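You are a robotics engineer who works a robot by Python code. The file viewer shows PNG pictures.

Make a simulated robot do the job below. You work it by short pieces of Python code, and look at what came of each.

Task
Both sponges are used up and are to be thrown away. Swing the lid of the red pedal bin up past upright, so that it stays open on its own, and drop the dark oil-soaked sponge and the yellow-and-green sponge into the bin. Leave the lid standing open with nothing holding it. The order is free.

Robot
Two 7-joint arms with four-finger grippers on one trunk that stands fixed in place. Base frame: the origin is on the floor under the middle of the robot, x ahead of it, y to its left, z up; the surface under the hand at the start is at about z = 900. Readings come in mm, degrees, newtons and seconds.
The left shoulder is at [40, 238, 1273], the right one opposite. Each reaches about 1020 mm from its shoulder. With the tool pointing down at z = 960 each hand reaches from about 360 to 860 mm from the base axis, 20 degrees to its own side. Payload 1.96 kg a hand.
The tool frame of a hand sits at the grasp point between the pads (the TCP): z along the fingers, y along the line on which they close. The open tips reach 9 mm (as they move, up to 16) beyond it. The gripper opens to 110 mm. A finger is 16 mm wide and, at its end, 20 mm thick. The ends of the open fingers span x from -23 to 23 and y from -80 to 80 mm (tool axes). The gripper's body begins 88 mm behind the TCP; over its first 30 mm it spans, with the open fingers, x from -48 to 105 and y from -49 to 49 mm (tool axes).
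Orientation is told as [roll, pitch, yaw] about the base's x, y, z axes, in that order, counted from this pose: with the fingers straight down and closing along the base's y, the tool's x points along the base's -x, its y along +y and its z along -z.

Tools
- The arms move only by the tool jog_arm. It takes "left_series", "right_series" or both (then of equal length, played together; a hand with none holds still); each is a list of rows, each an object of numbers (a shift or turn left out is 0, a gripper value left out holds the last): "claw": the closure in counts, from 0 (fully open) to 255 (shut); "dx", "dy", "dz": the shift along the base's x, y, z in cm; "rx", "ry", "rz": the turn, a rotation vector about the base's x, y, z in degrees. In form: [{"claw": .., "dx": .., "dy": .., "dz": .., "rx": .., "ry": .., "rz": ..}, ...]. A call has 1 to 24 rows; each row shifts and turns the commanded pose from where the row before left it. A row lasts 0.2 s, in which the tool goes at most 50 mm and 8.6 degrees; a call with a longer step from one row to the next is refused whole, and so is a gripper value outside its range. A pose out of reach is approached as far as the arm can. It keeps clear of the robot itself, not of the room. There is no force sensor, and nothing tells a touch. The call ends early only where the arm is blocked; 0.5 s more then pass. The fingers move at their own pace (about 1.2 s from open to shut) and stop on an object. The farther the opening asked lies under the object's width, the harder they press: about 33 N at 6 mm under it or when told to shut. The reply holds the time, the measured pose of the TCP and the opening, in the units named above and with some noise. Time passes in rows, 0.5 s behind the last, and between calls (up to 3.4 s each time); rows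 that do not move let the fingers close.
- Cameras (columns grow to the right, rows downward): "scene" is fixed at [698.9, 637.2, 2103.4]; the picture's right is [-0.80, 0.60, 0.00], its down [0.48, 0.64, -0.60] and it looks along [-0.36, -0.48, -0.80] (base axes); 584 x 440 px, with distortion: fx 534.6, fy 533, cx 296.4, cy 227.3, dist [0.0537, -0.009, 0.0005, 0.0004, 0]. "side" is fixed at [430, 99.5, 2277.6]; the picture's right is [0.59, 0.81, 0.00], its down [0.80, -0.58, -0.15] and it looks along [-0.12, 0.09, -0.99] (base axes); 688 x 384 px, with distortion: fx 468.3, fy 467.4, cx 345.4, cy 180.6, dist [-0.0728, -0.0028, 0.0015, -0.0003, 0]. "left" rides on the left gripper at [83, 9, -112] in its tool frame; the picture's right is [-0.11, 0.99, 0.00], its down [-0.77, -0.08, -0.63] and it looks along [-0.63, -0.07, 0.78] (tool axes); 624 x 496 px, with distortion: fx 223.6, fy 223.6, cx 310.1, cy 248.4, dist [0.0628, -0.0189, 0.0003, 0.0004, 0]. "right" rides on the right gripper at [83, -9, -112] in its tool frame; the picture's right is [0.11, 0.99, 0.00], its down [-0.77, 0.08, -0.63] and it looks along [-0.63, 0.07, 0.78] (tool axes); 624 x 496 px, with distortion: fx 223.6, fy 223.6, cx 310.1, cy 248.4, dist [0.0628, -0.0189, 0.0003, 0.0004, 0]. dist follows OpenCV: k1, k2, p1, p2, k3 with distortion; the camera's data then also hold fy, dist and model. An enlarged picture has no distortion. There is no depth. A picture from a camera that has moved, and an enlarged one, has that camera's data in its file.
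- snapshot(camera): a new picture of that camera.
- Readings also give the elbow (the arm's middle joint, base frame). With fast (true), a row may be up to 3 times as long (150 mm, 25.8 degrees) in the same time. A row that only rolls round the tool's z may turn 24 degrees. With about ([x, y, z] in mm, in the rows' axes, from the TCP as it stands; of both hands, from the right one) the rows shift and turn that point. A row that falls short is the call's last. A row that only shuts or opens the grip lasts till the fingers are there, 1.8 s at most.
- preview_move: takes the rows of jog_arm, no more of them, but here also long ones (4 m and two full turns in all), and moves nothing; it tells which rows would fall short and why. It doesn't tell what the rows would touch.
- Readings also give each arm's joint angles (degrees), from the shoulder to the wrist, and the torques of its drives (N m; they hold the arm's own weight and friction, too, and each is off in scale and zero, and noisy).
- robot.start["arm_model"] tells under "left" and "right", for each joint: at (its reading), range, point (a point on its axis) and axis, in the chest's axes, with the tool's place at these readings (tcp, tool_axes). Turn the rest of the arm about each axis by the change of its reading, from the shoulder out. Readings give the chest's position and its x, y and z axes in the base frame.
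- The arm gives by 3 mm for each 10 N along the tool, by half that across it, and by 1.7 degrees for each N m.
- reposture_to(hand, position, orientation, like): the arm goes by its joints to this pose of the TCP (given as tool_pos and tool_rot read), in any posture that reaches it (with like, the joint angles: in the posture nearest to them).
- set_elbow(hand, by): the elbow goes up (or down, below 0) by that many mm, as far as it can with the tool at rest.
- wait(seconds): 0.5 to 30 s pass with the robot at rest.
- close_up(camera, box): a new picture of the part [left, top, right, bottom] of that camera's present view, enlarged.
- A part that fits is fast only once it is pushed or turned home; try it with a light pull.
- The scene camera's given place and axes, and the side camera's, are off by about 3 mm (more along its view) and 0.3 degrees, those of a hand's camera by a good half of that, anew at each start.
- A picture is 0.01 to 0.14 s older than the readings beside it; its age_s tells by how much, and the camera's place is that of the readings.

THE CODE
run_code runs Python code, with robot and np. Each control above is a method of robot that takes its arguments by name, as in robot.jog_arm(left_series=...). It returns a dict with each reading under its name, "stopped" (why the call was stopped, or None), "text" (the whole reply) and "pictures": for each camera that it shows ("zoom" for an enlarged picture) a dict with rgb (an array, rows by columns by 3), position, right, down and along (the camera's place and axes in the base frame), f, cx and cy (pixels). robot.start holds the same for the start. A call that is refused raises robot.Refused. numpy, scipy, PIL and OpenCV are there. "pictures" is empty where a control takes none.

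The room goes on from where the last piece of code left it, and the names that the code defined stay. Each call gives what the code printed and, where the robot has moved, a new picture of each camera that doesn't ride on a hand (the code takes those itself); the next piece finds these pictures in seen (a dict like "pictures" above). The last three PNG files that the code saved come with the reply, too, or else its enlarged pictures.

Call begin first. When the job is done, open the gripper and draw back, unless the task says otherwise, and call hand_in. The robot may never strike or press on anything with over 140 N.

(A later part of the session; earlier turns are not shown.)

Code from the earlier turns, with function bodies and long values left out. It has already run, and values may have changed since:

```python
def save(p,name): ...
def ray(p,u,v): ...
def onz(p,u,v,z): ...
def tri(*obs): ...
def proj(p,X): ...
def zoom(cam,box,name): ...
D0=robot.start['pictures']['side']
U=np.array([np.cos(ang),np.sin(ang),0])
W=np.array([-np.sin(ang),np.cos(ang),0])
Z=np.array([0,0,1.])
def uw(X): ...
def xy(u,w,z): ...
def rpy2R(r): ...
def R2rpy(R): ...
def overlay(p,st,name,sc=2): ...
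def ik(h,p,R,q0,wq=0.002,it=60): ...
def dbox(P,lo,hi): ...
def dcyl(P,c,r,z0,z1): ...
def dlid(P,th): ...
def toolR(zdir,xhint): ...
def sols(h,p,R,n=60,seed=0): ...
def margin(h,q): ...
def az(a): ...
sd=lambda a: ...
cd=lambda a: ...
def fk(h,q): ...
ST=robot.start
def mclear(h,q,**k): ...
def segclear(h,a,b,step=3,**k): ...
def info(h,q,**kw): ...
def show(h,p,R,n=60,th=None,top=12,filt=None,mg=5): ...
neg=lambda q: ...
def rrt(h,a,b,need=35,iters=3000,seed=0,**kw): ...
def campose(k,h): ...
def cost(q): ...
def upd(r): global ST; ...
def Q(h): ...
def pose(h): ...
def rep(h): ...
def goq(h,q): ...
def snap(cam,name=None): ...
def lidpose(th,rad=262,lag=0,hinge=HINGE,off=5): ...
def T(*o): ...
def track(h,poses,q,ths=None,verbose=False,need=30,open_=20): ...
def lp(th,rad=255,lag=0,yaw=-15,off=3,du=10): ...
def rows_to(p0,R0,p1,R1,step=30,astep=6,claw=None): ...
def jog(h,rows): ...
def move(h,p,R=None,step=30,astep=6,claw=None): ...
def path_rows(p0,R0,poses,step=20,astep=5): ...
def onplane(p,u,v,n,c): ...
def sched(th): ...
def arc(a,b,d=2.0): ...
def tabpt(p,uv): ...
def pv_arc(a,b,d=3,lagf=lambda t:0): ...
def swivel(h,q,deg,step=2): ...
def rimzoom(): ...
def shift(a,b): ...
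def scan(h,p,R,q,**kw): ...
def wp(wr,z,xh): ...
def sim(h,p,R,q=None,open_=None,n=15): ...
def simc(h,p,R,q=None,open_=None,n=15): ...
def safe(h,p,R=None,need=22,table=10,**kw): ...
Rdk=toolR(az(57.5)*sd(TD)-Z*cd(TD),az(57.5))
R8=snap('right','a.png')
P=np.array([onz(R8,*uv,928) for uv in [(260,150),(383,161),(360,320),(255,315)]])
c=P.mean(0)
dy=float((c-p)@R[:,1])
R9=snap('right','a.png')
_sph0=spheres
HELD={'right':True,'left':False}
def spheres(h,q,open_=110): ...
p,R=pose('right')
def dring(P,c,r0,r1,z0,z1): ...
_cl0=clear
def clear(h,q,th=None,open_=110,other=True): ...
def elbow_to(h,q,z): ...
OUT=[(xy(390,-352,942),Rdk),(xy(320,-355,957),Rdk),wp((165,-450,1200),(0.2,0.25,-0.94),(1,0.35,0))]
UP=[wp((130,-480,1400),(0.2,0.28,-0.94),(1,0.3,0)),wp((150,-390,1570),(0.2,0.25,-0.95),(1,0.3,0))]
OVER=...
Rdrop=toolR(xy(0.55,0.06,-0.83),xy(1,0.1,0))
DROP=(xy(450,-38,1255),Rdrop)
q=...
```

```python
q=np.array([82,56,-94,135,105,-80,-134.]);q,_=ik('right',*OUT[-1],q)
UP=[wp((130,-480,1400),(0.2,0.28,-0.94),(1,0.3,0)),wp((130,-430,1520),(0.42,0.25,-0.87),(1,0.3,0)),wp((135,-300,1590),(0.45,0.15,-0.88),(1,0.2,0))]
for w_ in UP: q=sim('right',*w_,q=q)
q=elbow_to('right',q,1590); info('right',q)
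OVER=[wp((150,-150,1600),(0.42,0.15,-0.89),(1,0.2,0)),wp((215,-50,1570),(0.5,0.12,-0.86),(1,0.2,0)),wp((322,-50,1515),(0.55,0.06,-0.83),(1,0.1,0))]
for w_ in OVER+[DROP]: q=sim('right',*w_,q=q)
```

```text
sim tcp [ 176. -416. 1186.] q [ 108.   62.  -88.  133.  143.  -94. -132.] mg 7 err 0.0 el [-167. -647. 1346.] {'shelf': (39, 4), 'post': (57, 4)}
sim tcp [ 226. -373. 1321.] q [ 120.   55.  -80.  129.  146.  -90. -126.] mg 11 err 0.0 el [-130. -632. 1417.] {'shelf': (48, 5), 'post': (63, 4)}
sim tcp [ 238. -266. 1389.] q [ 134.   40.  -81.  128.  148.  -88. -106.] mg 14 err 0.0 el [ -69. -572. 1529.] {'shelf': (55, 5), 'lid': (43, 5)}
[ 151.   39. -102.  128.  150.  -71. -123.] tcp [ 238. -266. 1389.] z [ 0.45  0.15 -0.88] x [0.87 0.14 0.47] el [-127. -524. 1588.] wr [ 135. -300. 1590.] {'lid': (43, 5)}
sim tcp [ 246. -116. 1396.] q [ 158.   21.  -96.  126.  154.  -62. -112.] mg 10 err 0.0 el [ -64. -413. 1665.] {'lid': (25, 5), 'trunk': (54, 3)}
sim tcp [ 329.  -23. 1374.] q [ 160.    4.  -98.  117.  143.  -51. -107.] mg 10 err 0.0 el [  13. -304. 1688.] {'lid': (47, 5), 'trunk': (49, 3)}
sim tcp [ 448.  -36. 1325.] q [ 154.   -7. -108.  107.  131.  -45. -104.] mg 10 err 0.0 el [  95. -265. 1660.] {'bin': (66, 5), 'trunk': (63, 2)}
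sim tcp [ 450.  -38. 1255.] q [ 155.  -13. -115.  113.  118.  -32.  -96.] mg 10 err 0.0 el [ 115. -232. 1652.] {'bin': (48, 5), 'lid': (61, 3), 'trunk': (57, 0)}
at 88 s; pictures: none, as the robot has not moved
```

```python
UP=[wp((130,-480,1400),(0.2,0.28,-0.94),(1,0.3,0)),wp((125,-435,1530),(0.42,0.25,-0.87),(1,0.3,0)),wp((125,-310,1650),(0.46,0.15,-0.87),(1,0.2,0))]
OVER=[wp((145,-150,1680),(0.46,0.15,-0.87),(1,0.2,0)),wp((215,-50,1610),(0.5,0.12,-0.86),(1,0.2,0)),wp((322,-50,1515),(0.55,0.06,-0.83),(1,0.1,0))]
def elbow(h,z):
    upd(robot.set_elbow(hand=h,by=float(z-ST[h+'_elbow'][2]))); rep(h)
safe('right',*OUT[0],need=18,table=5,step=15); safe('right',*OUT[1],need=18,table=5); safe('right',*OUT[2])
elbow('right',1230)
safe('right',*UP[0])
R11=snap('right','a.png')
q=Q('right')
for w_ in UP[1:]+OVER+[DROP]: q=sim('right',*w_,q=q)
```

```text
["right joints allow a turn about the tool's z of: [300.0, -40.0]"]
right t 89.2 tcp [ 390.  -352.9  943.3] z [ 0.39  0.15 -0.91] x [0.85 0.31 0.42] grip 55.1 q [  45.   26.  -52.  119.   92. -116. -130.] el [  29. -532. 1001.] {'shelf': (22, 3), 'post': (45, 3), 'table': (15, 5)}
["right joints allow a turn about the tool's z of: [290.0, -50.0]"]
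right t 90.4 tcp [ 320.6 -355.5  955.6] z [ 0.4   0.15 -0.91] x [0.85 0.31 0.42] grip 55.1 q [  44.   33.  -51.  130.   95. -117. -124.] el [ -30. -562. 1010.] {'shelf': (47, 3), 'table': (29, 5)}
["right joints allow a turn about the tool's z of: [300.0, -80.0]"]
right t 92.0 tcp [ 209.2 -393.5  984.8] z [ 0.2   0.25 -0.95] x [0.92 0.27 0.27] grip 55.1 q [  47.   49.  -50.  135.  117. -116. -122.] el [-114. -612. 1080.] {'post': (58, 4)}
right t 93.7 tcp [ 210.8 -392.   985.8] z [ 0.2   0.24 -0.95] x [0.93 0.27 0.27] grip 55.1 q [  80.   56.  -92.  135.  105.  -81. -133.] el [-112. -653. 1227.] {'post': (58, 4)}
["right joints allow a turn about the tool's z of: [340.0, -70.0]"]
right t 96.1 tcp [ 175.7 -415.8 1187.5] z [ 0.2   0.28 -0.94] x [0.94 0.23 0.27] grip 55.1 q [ 106.   62.  -85.  133.  144.  -95. -132.] el [-166. -649. 1341.] {}
sim tcp [ 221. -378. 1331.] q [ 119.   55.  -78.  128.  148.  -93. -125.] mg 11 err 0.0 el [-133. -633. 1414.] {'shelf': (54, 5), 'post': (63, 4)}
sim tcp [ 230. -276. 1451.] q [ 138.   40.  -78.  120.  157.  -95. -108.] mg 7 err 0.0 el [ -84. -563. 1543.] {'shelf': (68, 5), 'lid': (65, 5)}
sim tcp [ 250. -116. 1481.] q [147.  21. -77. 115. 156. -87. -97.] mg 7 err 0.0 el [ -14. -452. 1632.] {'lid': (46, 5)}
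sim tcp [ 329.  -23. 1414.] q [146.   5. -81. 113. 140. -76. -91.] mg 9 err 0.0 el [  80. -366. 1641.] {'lid': (65, 5), 'trunk': (55, 3)}
sim tcp [ 448.  -36. 1325.] q [137.  -4. -92. 107. 120. -70. -86.] mg 19 err 0.0 el [ 164. -347. 1591.] {'lid': (65, 2), 'trunk': (69, 3)}
sim tcp [ 450.  -38. 1255.] q [133.  -6. -97. 113. 109. -66. -79.] mg 17 err 0.0 el [ 191. -346. 1566.] {'bin': (48, 5), 'lid': (26, 2)}
at 96 s; pictures: scene, side, a.png
```

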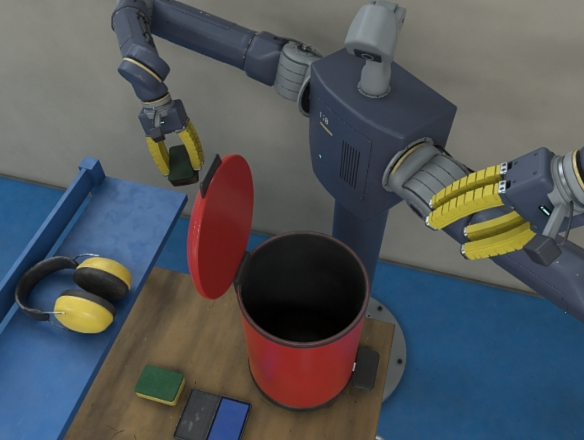

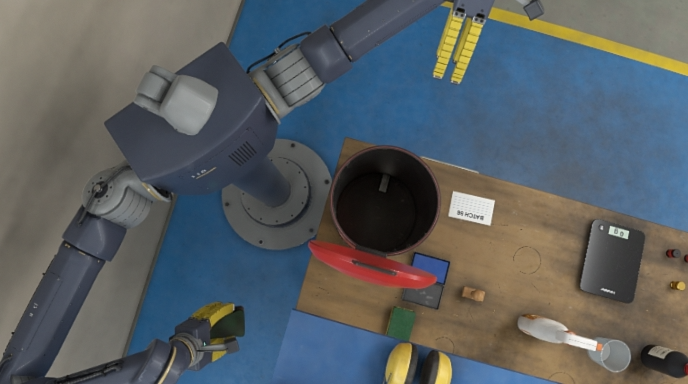

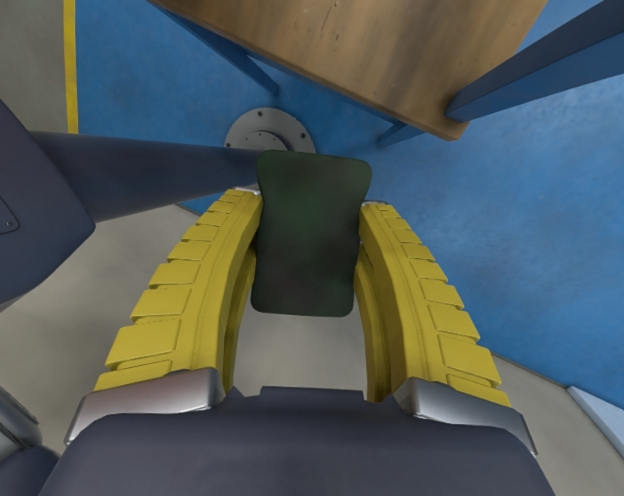

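```python
safe('right',*UP[1]); safe('right',*UP[2]); safe('right',*OVER[0],need=30); safe('right',*OVER[1],need=30)
elbow('right',1670)
safe('right',*OVER[2],need=30)
R12=snap('right','a.png'); L4=snap('left','b.png')
sim('right',*DROP)
```

```text
["right joints allow a turn about the tool's z of: [340.0, -80.0]"]
right t 98.1 tcp [ 218.9 -377.2 1329.7] z [ 0.42  0.25 -0.87] x [0.86 0.19 0.47] grip 55.1 q [ 119.   55.  -77.  128.  149.  -93. -124.] el [-135. -634. 1415.] {}
["right joints allow a turn about the tool's z of: [310.0, -90.0]"]
right t 100.2 tcp [ 231.8 -277.8 1451.7] z [ 0.46  0.15 -0.87] x [0.87 0.14 0.48] grip 55.1 q [ 138.   40.  -78.  120.  157.  -95. -108.] el [ -87. -563. 1543.] {}
["right joints allow a turn about the tool's z of: [290.0, -120.0]"]
right t 102.3 tcp [ 249.5 -117.1 1478. ] z [ 0.46  0.15 -0.88] x [0.87 0.14 0.48] grip 55.1 q [147.  21. -77. 115. 156. -87. -98.] el [ -15. -451. 1634.] {}
["right joints allow a turn about the tool's z of: [290.0, -140.0]"]
right t 104.1 tcp [ 330.3  -22.8 1415.7] z [ 0.5   0.12 -0.86] x [0.84 0.16 0.52] grip 55.1 q [146.   4. -81. 112. 140. -76. -91.] el [  80. -362. 1640.] {}
right t 105.1 tcp [ 330.8  -20.9 1417. ] z [ 0.5   0.12 -0.86] x [0.84 0.16 0.52] grip 55.1 q [ 154.    5.  -90.  112.  144.  -65. -102.] el [  33. -338. 1672.] {}
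["right joints allow a turn about the tool's z of: [310.0, -100.0]"]
right t 107.0 tcp [ 446.   -36.8 1325.1] z [ 0.55  0.06 -0.83] x [0.83 0.08 0.55] grip 55.1 q [144.  -5. -99. 108. 123. -59. -92.] el [ 135. -319. 1626.] {}
sim tcp [ 450.  -38. 1255.] q [ 142.   -8. -104.  113.  110.  -52.  -84.] mg 15 err 0.0 el [ 161. -308. 1608.] {'bin': (48, 5), 'lid': (43, 2), 'trunk': (67, 0)}
at 107 s; pictures: scene, side, a.png, b.png
```

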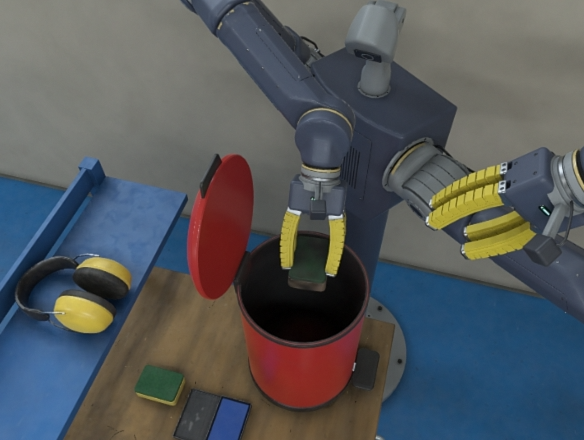

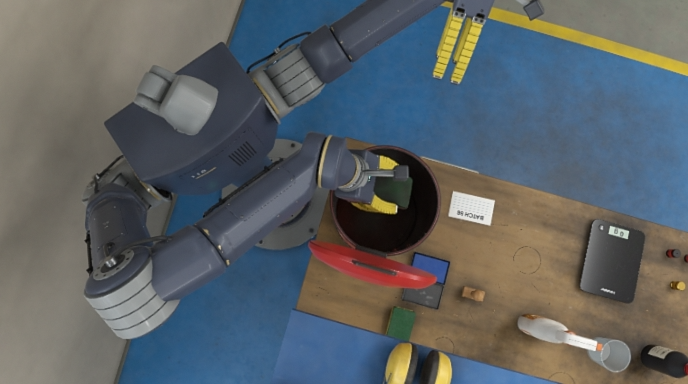

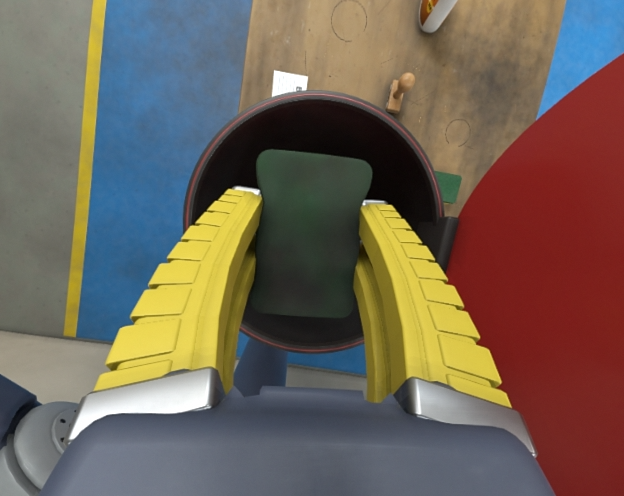

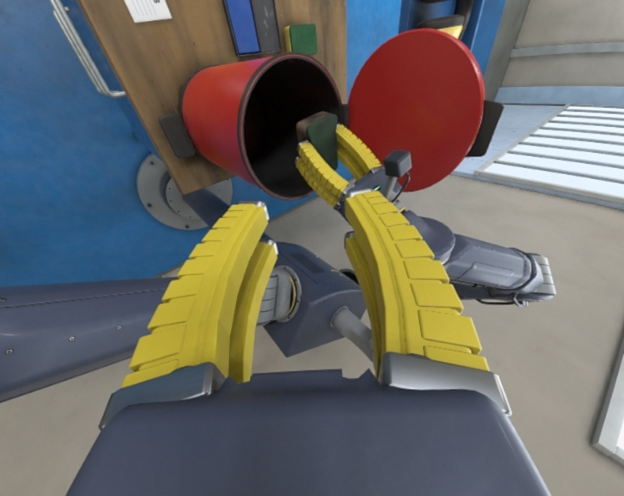

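```python
DROP=(xy(450,-40,1243),Rdrop)
safe('right',*DROP,step=15)
jog('right',[dict(claw=c_) for c_ in (105,85,65,50,50,50)]); HELD['right']=False
R13=snap('right','a.png')
safe('right',*OVER[2],step=18)
R14=snap('right','b.png'); Zs14=zoom('side',[320,135,450,265],'c.png')
```

```text
["right joints allow a turn about the tool's z of: [120.0, -100.0]"]
right t 108.6 tcp [ 450.3  -40.4 1242. ] z [ 0.56  0.06 -0.83] x [0.83 0.08 0.56] grip 55.1 q [ 142.   -9. -106.  114.  107.  -50.  -82.] el [ 166. -304. 1607.] {'bin': (43, 5), 'lid': (36, 2)}
["right joints allow a turn about the tool's z of: [120.0, -100.0]"]
right t 110.3 tcp [ 449.9  -40.3 1241.5] z [ 0.56  0.06 -0.83] x [0.82 0.08 0.56] grip 89.2 q [ 141.   -9. -106.  114.  107.  -50.  -82.] el [ 164. -307. 1605.] {'bin': (35, 5), 'lid': (36, 2)}
["right joints allow a turn about the tool's z of: [310.0, -100.0]"]
right t 111.8 tcp [ 447.4  -36.  1327.2] z [ 0.55  0.06 -0.83] x [0.83 0.08 0.55] grip 89.2 q [144.  -5. -99. 107. 124. -58. -94.] el [ 134. -317. 1628.] {}
c.png (382, 688, 3)
at 112 s; pictures: scene, side, a.png, b.png, c.png
```

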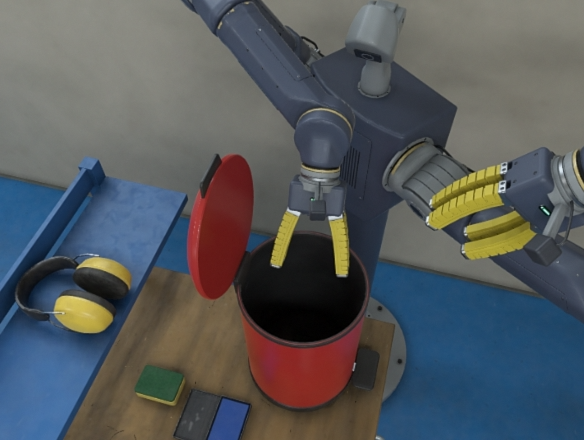

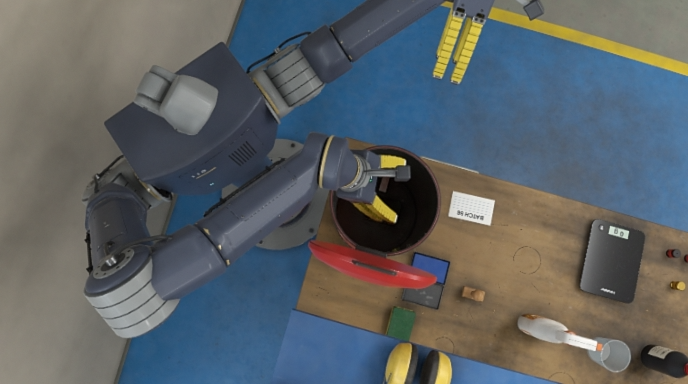

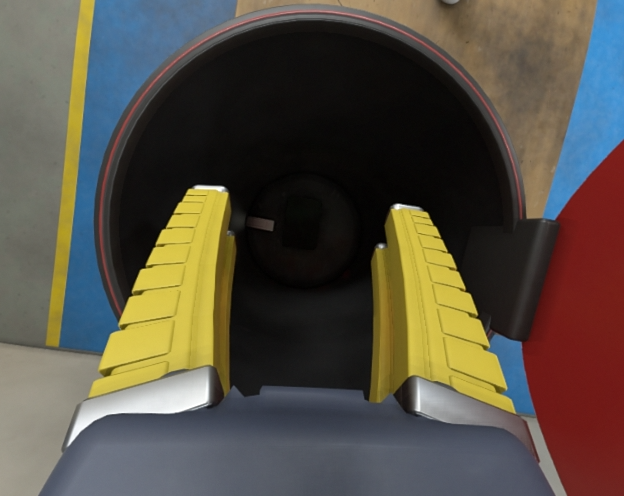

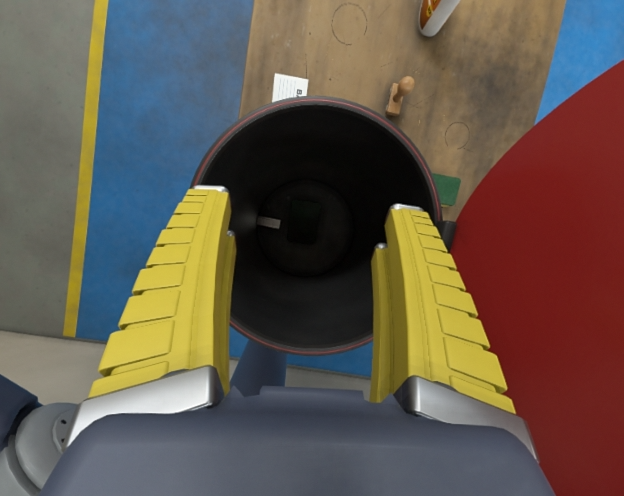

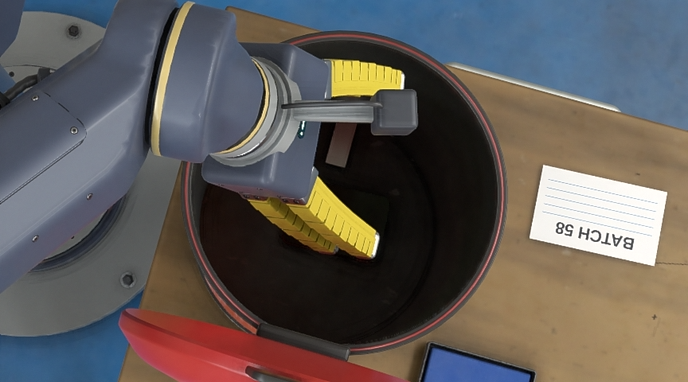

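```python
jog('right',[dict(claw=130)]*2)
safe('right',*OVER[1],need=30); safe('right',*OVER[0],need=30); safe('right',*UP[2]); safe('right',*UP[1]); safe('right',*UP[0]); safe('right',*OUT[2])
print('stamp',uw(onz(D0,473,293,920)).round(),'bottle',uw(onz(D0,530,325,920)).round())
P=np.array([uw(onz(R9,*uv,928)) for uv in [(484,66),(536,2),(375,0)]]);print(P.round())
```

```text
["right joints allow a turn about the tool's z of: [310.0, -100.0]"]
right t 112.9 tcp [ 447.5  -36.1 1327.1] z [ 0.55  0.06 -0.83] x [0.83 0.08 0.55] grip 55.3 q [144.  -5. -99. 107. 124. -58. -94.] el [ 134. -317. 1628.] {}
["right joints allow a turn about the tool's z of: [290.0, -140.0]"]
right t 114.8 tcp [ 328.7  -23.  1414.8] z [ 0.51  0.12 -0.85] x [0.84 0.15 0.52] grip 55.3 q [150.   5. -86. 113. 141. -69. -96.] el [  53. -352. 1661.] {}
["right joints allow a turn about the tool's z of: [290.0, -120.0]"]
right t 116.6 tcp [ 251.8 -115.7 1480.7] z [ 0.46  0.15 -0.88] x [0.87 0.14 0.48] grip 55.3 q [148.  21. -79. 115. 156. -85. -99.] el [ -22. -448. 1642.] {}
["right joints allow a turn about the tool's z of: [310.0, -90.0]"]
right t 118.7 tcp [ 230.3 -274.  1449.3] z [ 0.46  0.15 -0.87] x [0.86 0.14 0.48] grip 55.3 q [ 140.   40.  -81.  121.  156.  -93. -110.] el [ -91. -559. 1548.] {}
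["right joints allow a turn about the tool's z of: [340.0, -80.0]"]
right t 120.7 tcp [ 219.9 -378.5 1332.3] z [ 0.42  0.25 -0.87] x [0.86 0.19 0.47] grip 55.3 q [ 121.   55.  -80.  128.  148.  -91. -126.] el [-136. -630. 1421.] {}
["right joints allow a turn about the tool's z of: [330.0, -70.0]"]
right t 122.7 tcp [ 174.8 -416.6 1186.5] z [ 0.2   0.28 -0.94] x [0.94 0.21 0.26] grip 55.3 q [ 109.   62.  -89.  133.  143.  -93. -133.] el [-168. -647. 1346.] {}
["right joints allow a turn about the tool's z of: [310.0, -40.0]"]
right t 125.1 tcp [ 211.9 -392.5  980.8] z [ 0.2   0.25 -0.95] x [0.92 0.27 0.27] grip 55.3 q [  82.   56.  -94.  135.  104.  -79. -134.] el [-112. -655. 1231.] {'post': (57, 4)}
stamp [ 782. -192.  920.] bottle [ 963. -235.  920.]
[[ 570. -376.  928.]
 [ 603. -383.  928.]
 [ 569. -313.  928.]]
at 125 s; pictures: scene, side
```

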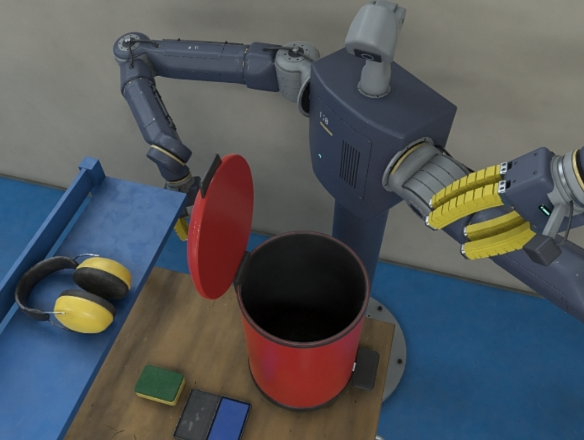

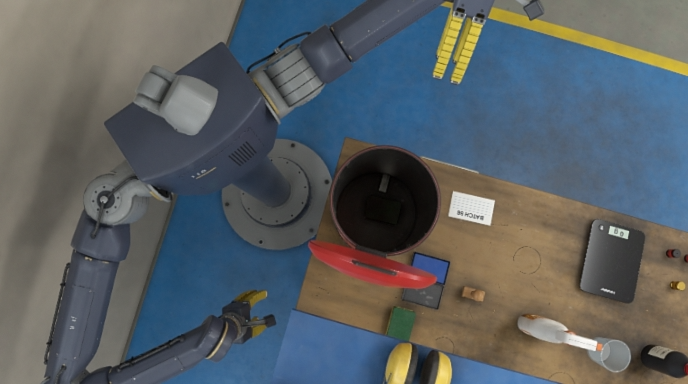

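```python
_cl1=clear; YEL=True
def clear(h,q,th=None,open_=110,other=True):
    o=_cl1(h,q,th,open_,other); S=spheres(h,q,open_); P=uw(S[:,:3])
    D=dict(stamp=dbox(P,[750,-215,900],[815,-170,975]),ink=dbox(P,[585,-271,900],[700,-120,916]),bottle=dbox(P,[910,-290,900],[1060,-190,1180]))
    if YEL: D['yel']=dbox(P,[568,-386,900],[636,-286,929])
    for n,d in D.items():
        d=d-S[:,3]; i=d.argmin(); o[n]=(int(d[i]),int(S[i,4]))
    return o
def tp(t,z,xh): return xy(*t),toolR(xy(*z),xy(*xh))
Ry=toolR(-W*sd(22)-Z*cd(22),-W)
IN=[tp((330,-345,962),(0.55,0.05,-0.83),(1,0,0)),tp((450,-325,965),(0.66,0,-0.75),(1,0,0)),tp((590,-325,972),(0.66,-0.1,-0.74),(1,-0.3,0)),tp((620,-335,972),(0.4,-0.3,-0.86),(0.6,-1,0)),(xy(602,-336,962),Ry)]
q=sim('right',*IN[0]); q=elbow_to('right',q,930); info('right',q,open_=55)
for w_ in IN[1:]: q=sim('right',*w_,q=q)
q=sim('right',xy(602,-336,924),Ry,q=q,open_=100)
scan('right',xy(602,-336,962),Ry,q)
```

```text
sim tcp [ 330. -345.  962.] q [ 72.  41. -92. 136.  67. -84. -93.] mg 8 err 0.0 el [  -7. -629. 1161.] {'post': (57, 4), 'table': (41, 5)}
[  30.   24.  -39.  136.   85. -129. -106.] tcp [ 330. -345.  962.] z [ 0.55  0.05 -0.83] x [ 0.83 -0.03  0.55] el [ -28. -481.  929.] wr [ 204. -356. 1152.] {'table': (41, 5)}
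sim tcp [ 450. -325.  965.] q [  32.   11.  -40.  122.   63. -117. -123.] mg 9 err 0.0 el [  51. -418.  915.] {'shelf': (35, 3), 'table': (41, 5)}
sim tcp [ 590. -325.  972.] q [  40.   -3.  -40.   97.   48. -107. -116.] mg 20 err 0.0 el [ 156. -363.  953.] {'shelf': (32, 3), 'table': (44, 2), 'bin': (58, 3), 'ink': (41, 5), 'yel': (17, 5)}
sim tcp [ 620. -335.  972.] q [  44.  -20.  -28.   79.   33. -125.  -81.] mg 3 err 0.0 el [ 230. -264.  996.] {'shelf': (24, 3), 'muffs': (45, 3), 'table': (28, 2), 'bin': (32, 3), 'lid': (39, 3), 'trunk': (35, 0), 'ink': (43, 5), 'yel': (16, 5)}
sim tcp [ 602. -336.  962.] q [  56.  -22.  -35.   57.   58. -151.  -30.] mg 1 err 0.005 el [ 275. -281. 1068.] {'shelf': (25, 3), 'muffs': (46, 3), 'table': (30, 2), 'bin': (28, 2), 'lid': (38, 3), 'trunk': (32, 0), 'ink': (53, 5), 'yel': (16, 5)}
sim tcp [ 602. -336.  924.] q [  55.  -20.  -40.   55.   56. -142.  -33.] mg 1 err 0.0 el [ 268. -290. 1059.] {'shelf': (34, 3), 'muffs': (53, 3), 'table': (7, 5), 'bin': (37, 2), 'lid': (62, 3), 'trunk': (40, 0), 'ink': (39, 5), 'yel': (14, 5)}
   [  56.  -22.  -35.   57.   58. -151.  -30.] 1 [ 275. -281. 1068.] {'shelf': (32, 3), 'muffs': (51, 3), 'table': (45, 5), 'bin': (37, 2), 'trunk': (40, 0), 'ink': (54, 5), 'yel': (31, 5)}
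   [  60.  -18.  -46.   57.   72. -150.  -23.] 5 [ 275. -315. 1084.] {'shelf': (32, 3), 'muffs': (51, 3), 'table': (45, 5), 'bin': (50, 2), 'trunk': (51, 0), 'ink': (54, 5), 'yel': (31, 5)}
   [  65.  -14.  -59.   57.   83. -144.  -19.] 9 [ 277. -348. 1110.] {'shelf': (32, 3), 'muffs': (51, 3), 'table': (45, 5), 'bin': (56, 3), 'ink': (54, 5), 'yel': (31, 5)}
   [  71.  -11.  -72.   57.   93. -135.  -18.] 12 [ 281. -373. 1146.] {'shelf': (28, 2), 'post': (46, 2), 'muffs': (51, 3), 'table': (45, 5), 'bin': (56, 3), 'ink': (54, 5), 'yel': (31, 5)}
   [  78.  -10.  -85.   57.  100. -124.  -20.] 13 [ 285. -387. 1186.] {'shelf': (-8, 1), 'post': (29, 2), 'muffs': (36, 2), 'table': (45, 5), 'bin': (56, 3), 'ink': (54, 5), 'yel': (31, 5)}
   [  85.  -10.  -98.   57.  107. -112.  -22.] 13 [ 291. -390. 1228.] {'shelf': (-41, 1), 'post': (25, 2), 'muffs': (18, 2), 'table': (45, 5), 'bin': (56, 3), 'lid': (59, 2), 'ink': (54, 5), 'yel': (31, 5)}
   [  91.  -11. -111.   57.  115. -101.  -26.] 12 [ 297. -381. 1268.] {'shelf': (-55, 2), 'post': (34, 2), 'muffs': (2, 2), 'table': (45, 5), 'bin': (56, 3), 'lid': (50, 2), 'ink': (54, 5), 'yel': (31, 5)}
   [  97.  -14. -124.   57.  123.  -91.  -30.] 9 [ 303. -363. 1304.] {'shelf': (-55, 2), 'post': (54, 0), 'muffs': (-7, 2), 'table': (45, 5), 'bin': (56, 3), 'lid': (41, 2), 'ink': (54, 5), 'yel': (31, 5)}
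   [ 102.  -18. -136.   57.  133.  -81.  -36.] 5 [ 309. -336. 1333.] {'shelf': (-31, 2), 'muffs': (-7, 2), 'table': (45, 5), 'bin': (56, 3), 'lid': (30, 2), 'trunk': (57, 0), 'ink': (54, 5), 'yel': (31, 5)}
at 125 s; pictures: none, as the robot has not moved
```

```python
IN=[tp((330,-345,962),(0.55,0.05,-0.83),(1,0,0)),tp((450,-320,960),(0.66,0,-0.75),(1,0,0)),tp((590,-322,968),(0.66,-0.12,-0.74),(1,-0.3,0)),tp((622,-338,966),(0.42,-0.33,-0.84),(0.6,-1,0)),(xy(602,-336,958),Ry)]
for ez in (975,995):
    print(ez);q=sim('right',*IN[0]); q=elbow_to('right',q,ez)
    for w_ in IN[1:]: q=sim('right',*w_,q=q)
    q=sim('right',xy(602,-336,924),Ry,q=q,open_=100)
```

```text
975
sim tcp [ 330. -345.  962.] q [ 72.  41. -92. 136.  67. -84. -93.] mg 8 err 0.0 el [  -7. -629. 1161.] {'post': (57, 4), 'table': (41, 5)}
sim tcp [ 450. -320.  960.] q [  38.   17.  -50.  122.   63. -110. -116.] mg 9 err 0.0 el [  48. -469.  948.] {'shelf': (40, 3), 'table': (39, 5)}
sim tcp [ 590. -322.  968.] q [  45.    2.  -49.   97.   50. -104. -109.] mg 24 err 0.0 el [ 155. -404.  975.] {'shelf': (38, 3), 'table': (40, 5), 'bin': (50, 3), 'ink': (36, 5), 'yel': (14, 5)}
sim tcp [ 622. -338.  966.] q [  46.  -15.  -37.   79.   39. -123.  -74.] mg 8 err 0.0 el [ 223. -305.  998.] {'shelf': (35, 3), 'muffs': (56, 3), 'table': (36, 2), 'bin': (27, 3), 'lid': (45, 3), 'trunk': (53, 0), 'ink': (37, 5), 'yel': (10, 5)}
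sim tcp [ 602. -336.  958.] q [  56.  -22.  -35.   57.   56. -150.  -31.] mg 1 err 0.005 el [ 274. -280. 1066.] {'shelf': (35, 3), 'muffs': (54, 3), 'table': (36, 2), 'bin': (26, 2), 'lid': (43, 3), 'trunk': (37, 0), 'ink': (51, 5), 'yel': (10, 5)}
sim tcp [ 602. -336.  924.] q [  55.  -20.  -39.   55.   55. -142.  -34.] mg 1 err 0.0 el [ 268. -288. 1058.] {'shelf': (36, 3), 'muffs': (56, 3), 'table': (7, 5), 'bin': (37, 2), 'lid': (65, 3), 'trunk': (40, 0), 'ink': (39, 5), 'yel': (14, 5)}
995
sim tcp [ 330. -345.  962.] q [ 72.  41. -92. 136.  67. -84. -93.] mg 8 err 0.0 el [  -7. -629. 1161.] {'post': (57, 4), 'table': (41, 5)}
sim tcp [ 450. -320.  960.] q [  42.   20.  -55.  122.   63. -106. -113.] mg 9 err 0.0 el [  49. -493.  969.] {'shelf': (40, 3), 'table': (39, 5)}
sim tcp [ 590. -322.  968.] q [  48.    4.  -53.   97.   52. -102. -106.] mg 24 err 0.0 el [ 156. -425.  990.] {'shelf': (38, 3), 'post': (65, 2), 'table': (40, 5), 'bin': (50, 3), 'ink': (36, 5), 'yel': (14, 5)}
sim tcp [ 622. -338.  966.] q [  48.  -12.  -42.   79.   44. -123.  -69.] mg 11 err 0.0 el [ 223. -328. 1007.] {'shelf': (35, 3), 'post': (67, 2), 'muffs': (56, 3), 'table': (39, 5), 'bin': (27, 3), 'lid': (45, 3), 'trunk': (60, 0), 'ink': (37, 5), 'yel': (10, 5)}
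sim tcp [ 602. -336.  958.] q [  56.  -22.  -35.   57.   56. -150.  -31.] mg 1 err 0.005 el [ 274. -280. 1066.] {'shelf': (35, 3), 'muffs': (54, 3), 'table': (39, 5), 'bin': (28, 2), 'lid': (43, 3), 'trunk': (38, 0), 'ink': (51, 5), 'yel': (10, 5)}
sim tcp [ 602. -336.  924.] q [  55.  -20.  -39.   55.   55. -142.  -34.] mg 1 err 0.0 el [ 268. -288. 1058.] {'shelf': (36, 3), 'muffs': (56, 3), 'table': (7, 5), 'bin': (37, 2), 'lid': (65, 3), 'trunk': (40, 0), 'ink': (39, 5), 'yel': (14, 5)}
at 125 s; pictures: none, as the robot has not moved
```

```python
IN[3]=tp((622,-338,967),(0.42,-0.29,-0.85),(0.6,-1,0))
safe('right',*IN[0]); elbow('right',1000)
safe('right',*IN[1],step=18)
safe('right',*IN[2],need=8,step=15)
R15=snap('right','a.png')
q=elbow_to('right',Q('right'),1040); info('right',q,open_=55)
q=sim('right',*IN[3],q=q); q=sim('right',*IN[4],q=q)
P=np.array([uw(onz(R15,*uv,928)) for uv in [(310,248)]]);print(P.round())
```

```text
["right joints allow a turn about the tool's z of: [270.0, -120.0]"]
right t 126.8 tcp [ 328.7 -344.6  965.7] z [ 0.55  0.05 -0.83] x [ 0.84 -0.03  0.55] grip 55.3 q [ 72.  41. -92. 136.  68. -84. -92.] el [  -7. -628. 1166.] {'table': (43, 5)}
right t 128.5 tcp [ 329.5 -345.2  965.5] z [ 0.55  0.05 -0.83] x [ 0.84 -0.04  0.55] grip 55.3 q [  41.   33.  -53.  136.   80. -113. -103.] el [ -34. -550.  999.] {'table': (42, 5)}
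["right joints allow a turn about the tool's z of: [130.0, -130.0]"]
right t 130.3 tcp [ 448.5 -320.7  960.4] z [ 0.66 -0.   -0.75] x [0.75 0.01 0.66] grip 55.3 q [  42.   20.  -55.  122.   63. -106. -114.] el [  45. -495.  969.] {'shelf': (41, 3), 'table': (38, 5)}
["right joints allow a turn about the tool's z of: [80.0, -130.0]"]
right t 132.8 tcp [ 592.  -320.5  966. ] z [ 0.66 -0.12 -0.74] x [ 0.69 -0.28  0.66] grip 55.3 q [  48.    4.  -54.   96.   52. -102. -106.] el [ 156. -423.  992.] {'shelf': (41, 3), 'table': (41, 5), 'bin': (49, 3), 'ink': (33, 5), 'yel': (12, 5)}
[ 57.   9. -67.  96.  56. -94. -97.] tcp [ 593. -321.  965.] z [ 0.66 -0.12 -0.74] x [ 0.69 -0.28  0.66] el [ 163. -474. 1044.] wr [ 443. -293. 1135.] {'shelf': (41, 3), 'post': (33, 2), 'table': (41, 5), 'bin': (49, 3), 'ink': (33, 5), 'yel': (12, 5)}
sim tcp [ 622. -338.  967.] q [  58.   -4.  -57.   79.   61. -118.  -57.] mg 19 err 0.0 el [ 224. -398. 1052.] {'shelf': (26, 3), 'post': (32, 2), 'muffs': (48, 3), 'table': (39, 5), 'bin': (33, 3), 'lid': (47, 3), 'ink': (34, 5), 'yel': (10, 5)}
sim tcp [ 602. -336.  958.] q [  60.  -18.  -46.   57.   71. -149.  -23.] mg 5 err 0.0 el [ 274. -315. 1082.] {'shelf': (27, 3), 'post': (56, 2), 'muffs': (48, 3), 'table': (40, 5), 'bin': (36, 3), 'lid': (43, 3), 'trunk': (51, 0), 'ink': (51, 5), 'yel': (11, 5)}
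[[ 588. -319.  928.]]
at 133 s; pictures: scene, side, a.png
```

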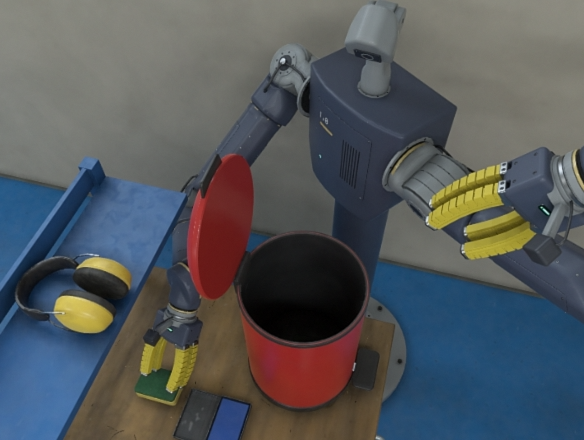

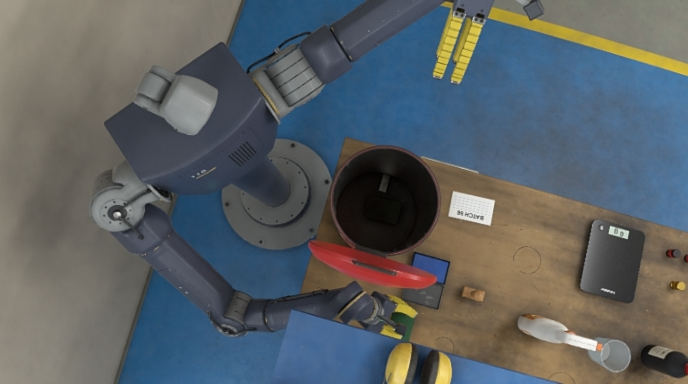

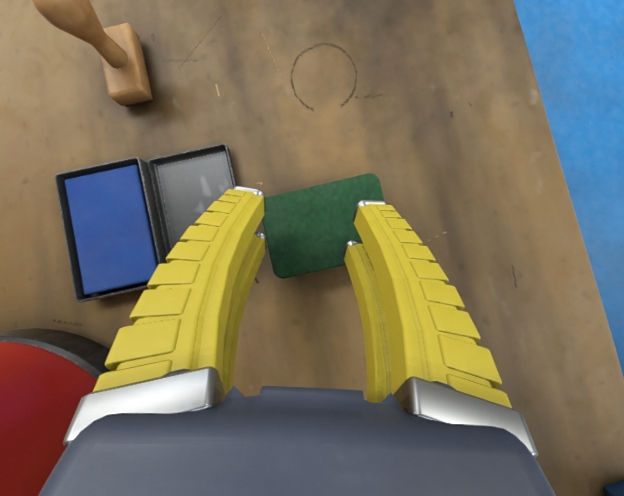

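```python
print([uw(onz(R15,*uv,928)).round() for uv in [(379,171),(276,280),(263,193)]])
elbow('right',1028)
safe('right',*IN[3],need=8,step=12,astep=4)
elbow('right',1050)
safe('right',*IN[4],need=8,step=12,astep=4)
jog('right',[dict(claw=c_) for c_ in (100,70,40,20,20)])
R16=snap('right','a.png')
```

```text
[array([ 635., -384.,  928.]), array([ 569., -288.,  928.]), array([ 638., -292.,  928.])]
right t 133.6 tcp [ 591.7 -319.8  966.8] z [ 0.66 -0.12 -0.74] x [ 0.69 -0.28  0.67] grip 55.3 q [  54.    7.  -62.   96.   54.  -97. -100.] el [ 160. -459. 1025.] {'shelf': (41, 3), 'post': (43, 2), 'table': (41, 5), 'bin': (48, 3), 'ink': (34, 5), 'yel': (12, 5)}
["right joints allow a turn about the tool's z of: [70.0, -120.0]"]
right t 136.2 tcp [ 622.6 -338.5  966.9] z [ 0.43 -0.29 -0.86] x [ 0.36 -0.82  0.45] grip 55.3 q [  54.   -6.  -52.   79.   57. -120.  -61.] el [ 222. -377. 1037.] {'shelf': (26, 3), 'muffs': (48, 3), 'table': (39, 5), 'bin': (40, 3), 'lid': (48, 3), 'ink': (53, 5), 'yel': (10, 5)}
right t 136.8 tcp [ 622.8 -338.8  966.5] z [ 0.43 -0.29 -0.86] x [ 0.36 -0.82  0.45] grip 55.3 q [  56.   -5.  -55.   79.   59. -118.  -59.] el [ 221. -391. 1044.] {'shelf': (26, 3), 'post': (59, 2), 'muffs': (48, 3), 'table': (39, 5), 'bin': (41, 3), 'lid': (49, 3), 'ink': (53, 5), 'yel': (10, 5)}
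["right joints allow a turn about the tool's z of: [60.0, -150.0]"]
right t 139.1 tcp [ 602.1 -337.4  958.5] z [-0.01 -0.37 -0.93] x [-0.   -0.93  0.37] grip 55.3 q [  61.  -17.  -48.   56.   73. -148.  -23.] el [ 276. -321. 1089.] {'shelf': (34, 3), 'muffs': (54, 3), 'table': (41, 5), 'bin': (53, 2), 'trunk': (53, 0), 'ink': (52, 5), 'yel': (13, 5)}
["right joints allow a turn about the tool's z of: [60.0, -150.0]"]
right t 140.6 tcp [ 601.7 -337.1  958.5] z [-0.01 -0.37 -0.93] x [-0.   -0.93  0.37] grip 101.6 q [  61.  -17.  -48.   56.   73. -148.  -23.] el [ 276. -321. 1089.] {'shelf': (34, 3), 'muffs': (54, 3), 'table': (41, 5), 'bin': (53, 2), 'trunk': (53, 0), 'ink': (52, 5), 'yel': (25, 5)}
at 141 s; pictures: scene, side, a.png
```

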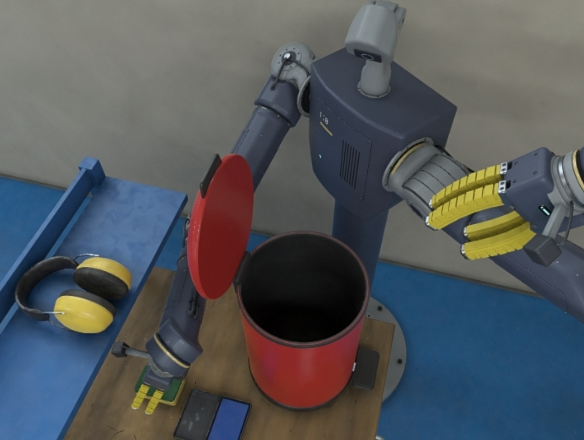

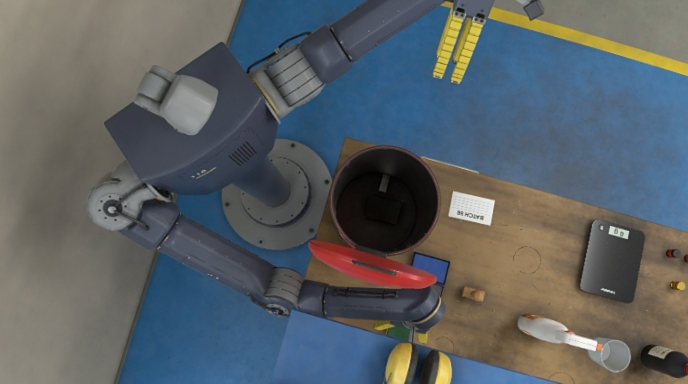

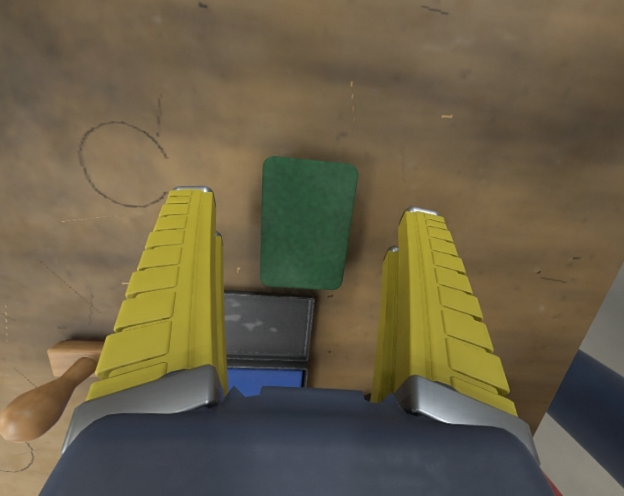

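```python
P=np.array([onz(R16,*uv,928) for uv in [(263,155),(360,165),(341,291),(260,286)]]); c=P.mean(0); print(uw(P).round(1),uw(c).round(1))
assert np.linalg.norm(uw(c)[:2]-[602,-336])<10
YEL=False
g=np.r_[c[:2],924]
safe('right',g,Ry,table=2,step=7)
jog('right',[dict(claw=c_) for c_ in (50,75,95,110,124)]+[dict(claw=124)]*2)
R17=snap('right','a.png')
move('right',g+Z*28,Ry,step=7); HELD['right']=True
R18=snap('right','b.png')
BACK=[tp((622,-338,966),(0.42,-0.29,-0.85),(0.6,-1,0)),tp((590,-322,972),(0.62,-0.12,-0.77),(1,-0.3,0)),tp((450,-320,968),(0.62,0,-0.78),(1,0,0)),tp((330,-345,968),(0.55,0.05,-0.83),(1,0,0))]
q=Q('right')
for w_ in BACK+[OUT[2]]: q=sim('right',*w_,q=q)
```

```text
[[ 636.  -382.9  928. ]
 [ 570.2 -383.3  928. ]
 [ 569.8 -286.6  928. ]
 [ 635.2 -286.3  928. ]] [ 602.8 -334.8  928. ]
["right joints allow a turn about the tool's z of: [90.0, -150.0]"]
right t 142.1 tcp [ 603.  -332.5  924.3] z [ 0.   -0.38 -0.92] x [-0.01 -0.92  0.38] grip 101.6 q [  61.  -16.  -56.   55.   72. -139.  -25.] el [ 270. -329. 1086.] {'table': (7, 5), 'bin': (51, 2), 'trunk': (56, 0), 'ink': (36, 5)}
["right joints allow a turn about the tool's z of: [90.0, -150.0]"]
right t 144.5 tcp [ 602.8 -332.2  923.8] z [ 0.   -0.38 -0.93] x [-0.   -0.93  0.38] grip 55.3 q [  61.  -15.  -55.   55.   72. -138.  -26.] el [ 270. -329. 1086.] {'table': (6, 5), 'bin': (52, 2), 'trunk': (57, 0), 'ink': (36, 5)}
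["right joints allow a turn about the tool's z of: [150.0, -150.0]"]
right t 145.9 tcp [ 602.6 -337.2  952.5] z [-0.01 -0.38 -0.93] x [-0.   -0.93  0.38] grip 55.3 q [  65.  -14.  -59.   56.   81. -142.  -21.] el [ 277. -343. 1106.] {'shelf': (39, 3), 'muffs': (59, 3), 'table': (34, 5), 'bin': (58, 3), 'ink': (49, 5)}
sim tcp [ 622. -338.  966.] q [  62.   -2.  -64.   79.   65. -114.  -54.] mg 10 err 0.0 el [ 226. -420. 1075.] {'shelf': (27, 3), 'post': (32, 2), 'muffs': (49, 3), 'table': (23, 5), 'bin': (36, 3), 'lid': (45, 3), 'trunk': (63, 0), 'ink': (24, 5)}
sim tcp [ 590. -322.  972.] q [ 62.  10. -71.  96.  61. -95. -94.] mg 22 err 0.0 el [ 172. -488. 1073.] {'shelf': (27, 3), 'post': (18, 2), 'muffs': (50, 3), 'table': (32, 5), 'bin': (35, 3), 'lid': (47, 3), 'ink': (28, 5)}
sim tcp [ 450. -320.  968.] q [  59.   25.  -73.  121.   66.  -96. -102.] mg 23 err 0.0 el [  73. -559. 1066.] {'shelf': (24, 3), 'post': (20, 2), 'table': (33, 5), 'bin': (52, 3), 'lid': (65, 3), 'ink': (36, 5)}
sim tcp [ 330. -345.  968.] q [ 57.  39. -73. 136.  74. -97. -98.] mg 8 err 0.0 el [ -24. -605. 1084.] {'shelf': (24, 3), 'post': (68, 2), 'table': (33, 5)}
sim tcp [ 211. -393.  984.] q [  65.   55.  -73.  135.  110.  -95. -130.] mg 7 err 0.0 el [-119. -643. 1163.] {'post': (57, 4), 'table': (37, 5)}
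at 146 s; pictures: scene, side, a.png, b.png
```

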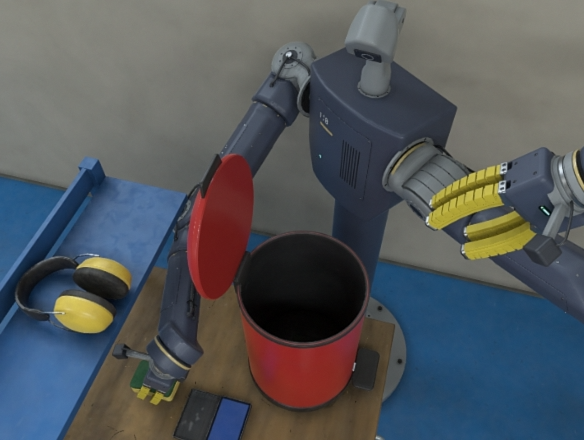

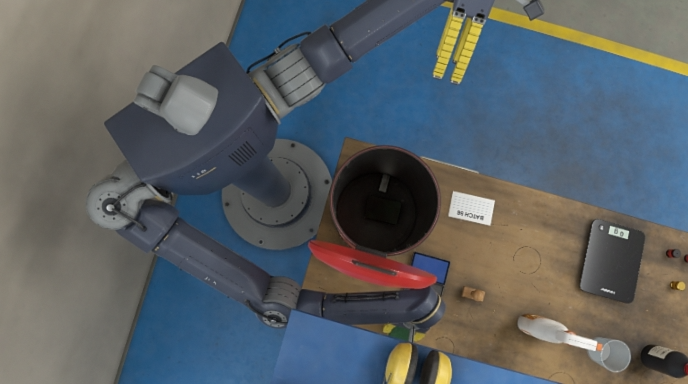

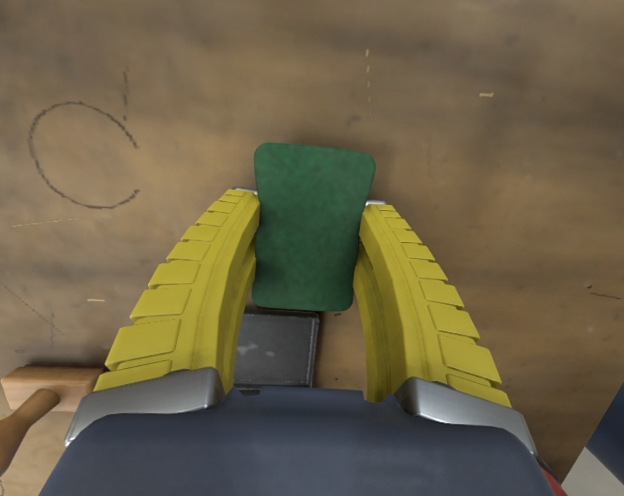

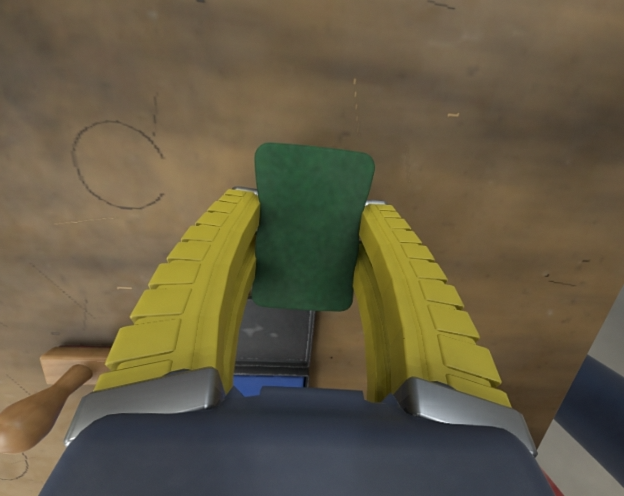

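```python
BACK=[tp((620,-338,961),(0.42,-0.29,-0.85),(0.6,-1,0)),tp((590,-322,964),(0.64,-0.12,-0.76),(1,-0.3,0)),tp((450,-320,960),(0.64,0,-0.77),(1,0,0)),tp((330,-345,962),(0.55,0.05,-0.83),(1,0,0))]
elbow('right',1085)
safe('right',*BACK[0],need=15,step=12,astep=4); elbow('right',1020)
safe('right',*BACK[1],need=15,step=12,astep=4)
safe('right',*BACK[2],need=20,step=18); safe('right',*BACK[3]); safe('right',*OUT[2])
elbow('right',1230)
safe('right',*UP[0])
R19=snap('right','a.png')
```

```text
right t 146.9 tcp [ 602.3 -337.5  952.3] z [-0.01 -0.37 -0.93] x [ 0.   -0.93  0.37] grip 55.3 q [  61.  -17.  -49.   56.   72. -146.  -24.] el [ 274. -320. 1086.] {'shelf': (39, 3), 'muffs': (59, 3), 'table': (22, 5), 'bin': (54, 2), 'trunk': (53, 0), 'ink': (23, 5)}
["right joints allow a turn about the tool's z of: [100.0, -120.0]"]
right t 149.1 tcp [ 620.8 -338.   960.8] z [ 0.43 -0.29 -0.85] x [ 0.36 -0.81  0.46] grip 55.3 q [  58.   -4.  -59.   79.   61. -116.  -57.] el [ 221. -407. 1054.] {'shelf': (32, 3), 'post': (49, 2), 'muffs': (55, 3), 'table': (27, 5), 'bin': (37, 3), 'lid': (51, 3), 'ink': (29, 5)}
right t 150.2 tcp [ 620.7 -337.9  960.8] z [ 0.43 -0.29 -0.85] x [ 0.36 -0.81  0.46] grip 55.3 q [  51.   -9.  -46.   79.   51. -121.  -65.] el [ 217. -354. 1018.] {'shelf': (32, 3), 'muffs': (54, 3), 'table': (27, 5), 'bin': (38, 3), 'lid': (51, 3), 'ink': (28, 5)}
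["right joints allow a turn about the tool's z of: [100.0, -130.0]"]
right t 152.9 tcp [ 590.7 -322.2  964.9] z [ 0.64 -0.12 -0.76] x [ 0.71 -0.28  0.64] grip 55.3 q [  51.    6.  -58.   96.   55. -101. -102.] el [ 158. -441. 1012.] {'shelf': (38, 3), 'post': (51, 2), 'table': (26, 5), 'bin': (50, 3), 'ink': (25, 5)}
["right joints allow a turn about the tool's z of: [160.0, -130.0]"]
right t 154.9 tcp [ 450.9 -317.1  958.6] z [ 0.64 -0.   -0.77] x [0.77 0.   0.64] grip 55.3 q [  46.   21.  -60.  121.   64. -105. -109.] el [  59. -509.  992.] {'shelf': (38, 3), 'table': (22, 5)}
["right joints allow a turn about the tool's z of: [280.0, -70.0]"]
right t 156.5 tcp [ 327.9 -345.3  961.9] z [ 0.55  0.05 -0.83] x [ 0.83 -0.03  0.55] grip 55.3 q [  44.   35.  -58.  136.   78. -109. -102.] el [ -36. -567. 1017.] {'table': (28, 5)}
["right joints allow a turn about the tool's z of: [300.0, -50.0]"]
right t 158.1 tcp [ 210.1 -394.2  985.6] z [ 0.2   0.26 -0.94] x [0.92 0.27 0.27] grip 55.3 q [  53.   52.  -57.  135.  115. -107. -126.] el [-118. -626. 1109.] {'post': (55, 4)}
right t 159.6 tcp [ 211.1 -392.7  986.1] z [ 0.2   0.26 -0.95] x [0.92 0.27 0.27] grip 55.3 q [  82.   56.  -93.  135.  106.  -80. -134.] el [-112. -656. 1231.] {'post': (56, 4)}
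["right joints allow a turn about the tool's z of: [330.0, -70.0]"]
right t 162.1 tcp [ 174.3 -416.6 1185.3] z [ 0.2   0.28 -0.94] x [0.94 0.22 0.26] grip 55.3 q [ 107.   62.  -87.  133.  143.  -94. -132.] el [-169. -652. 1344.] {}
at 162 s; pictures: scene, side, a.png
```

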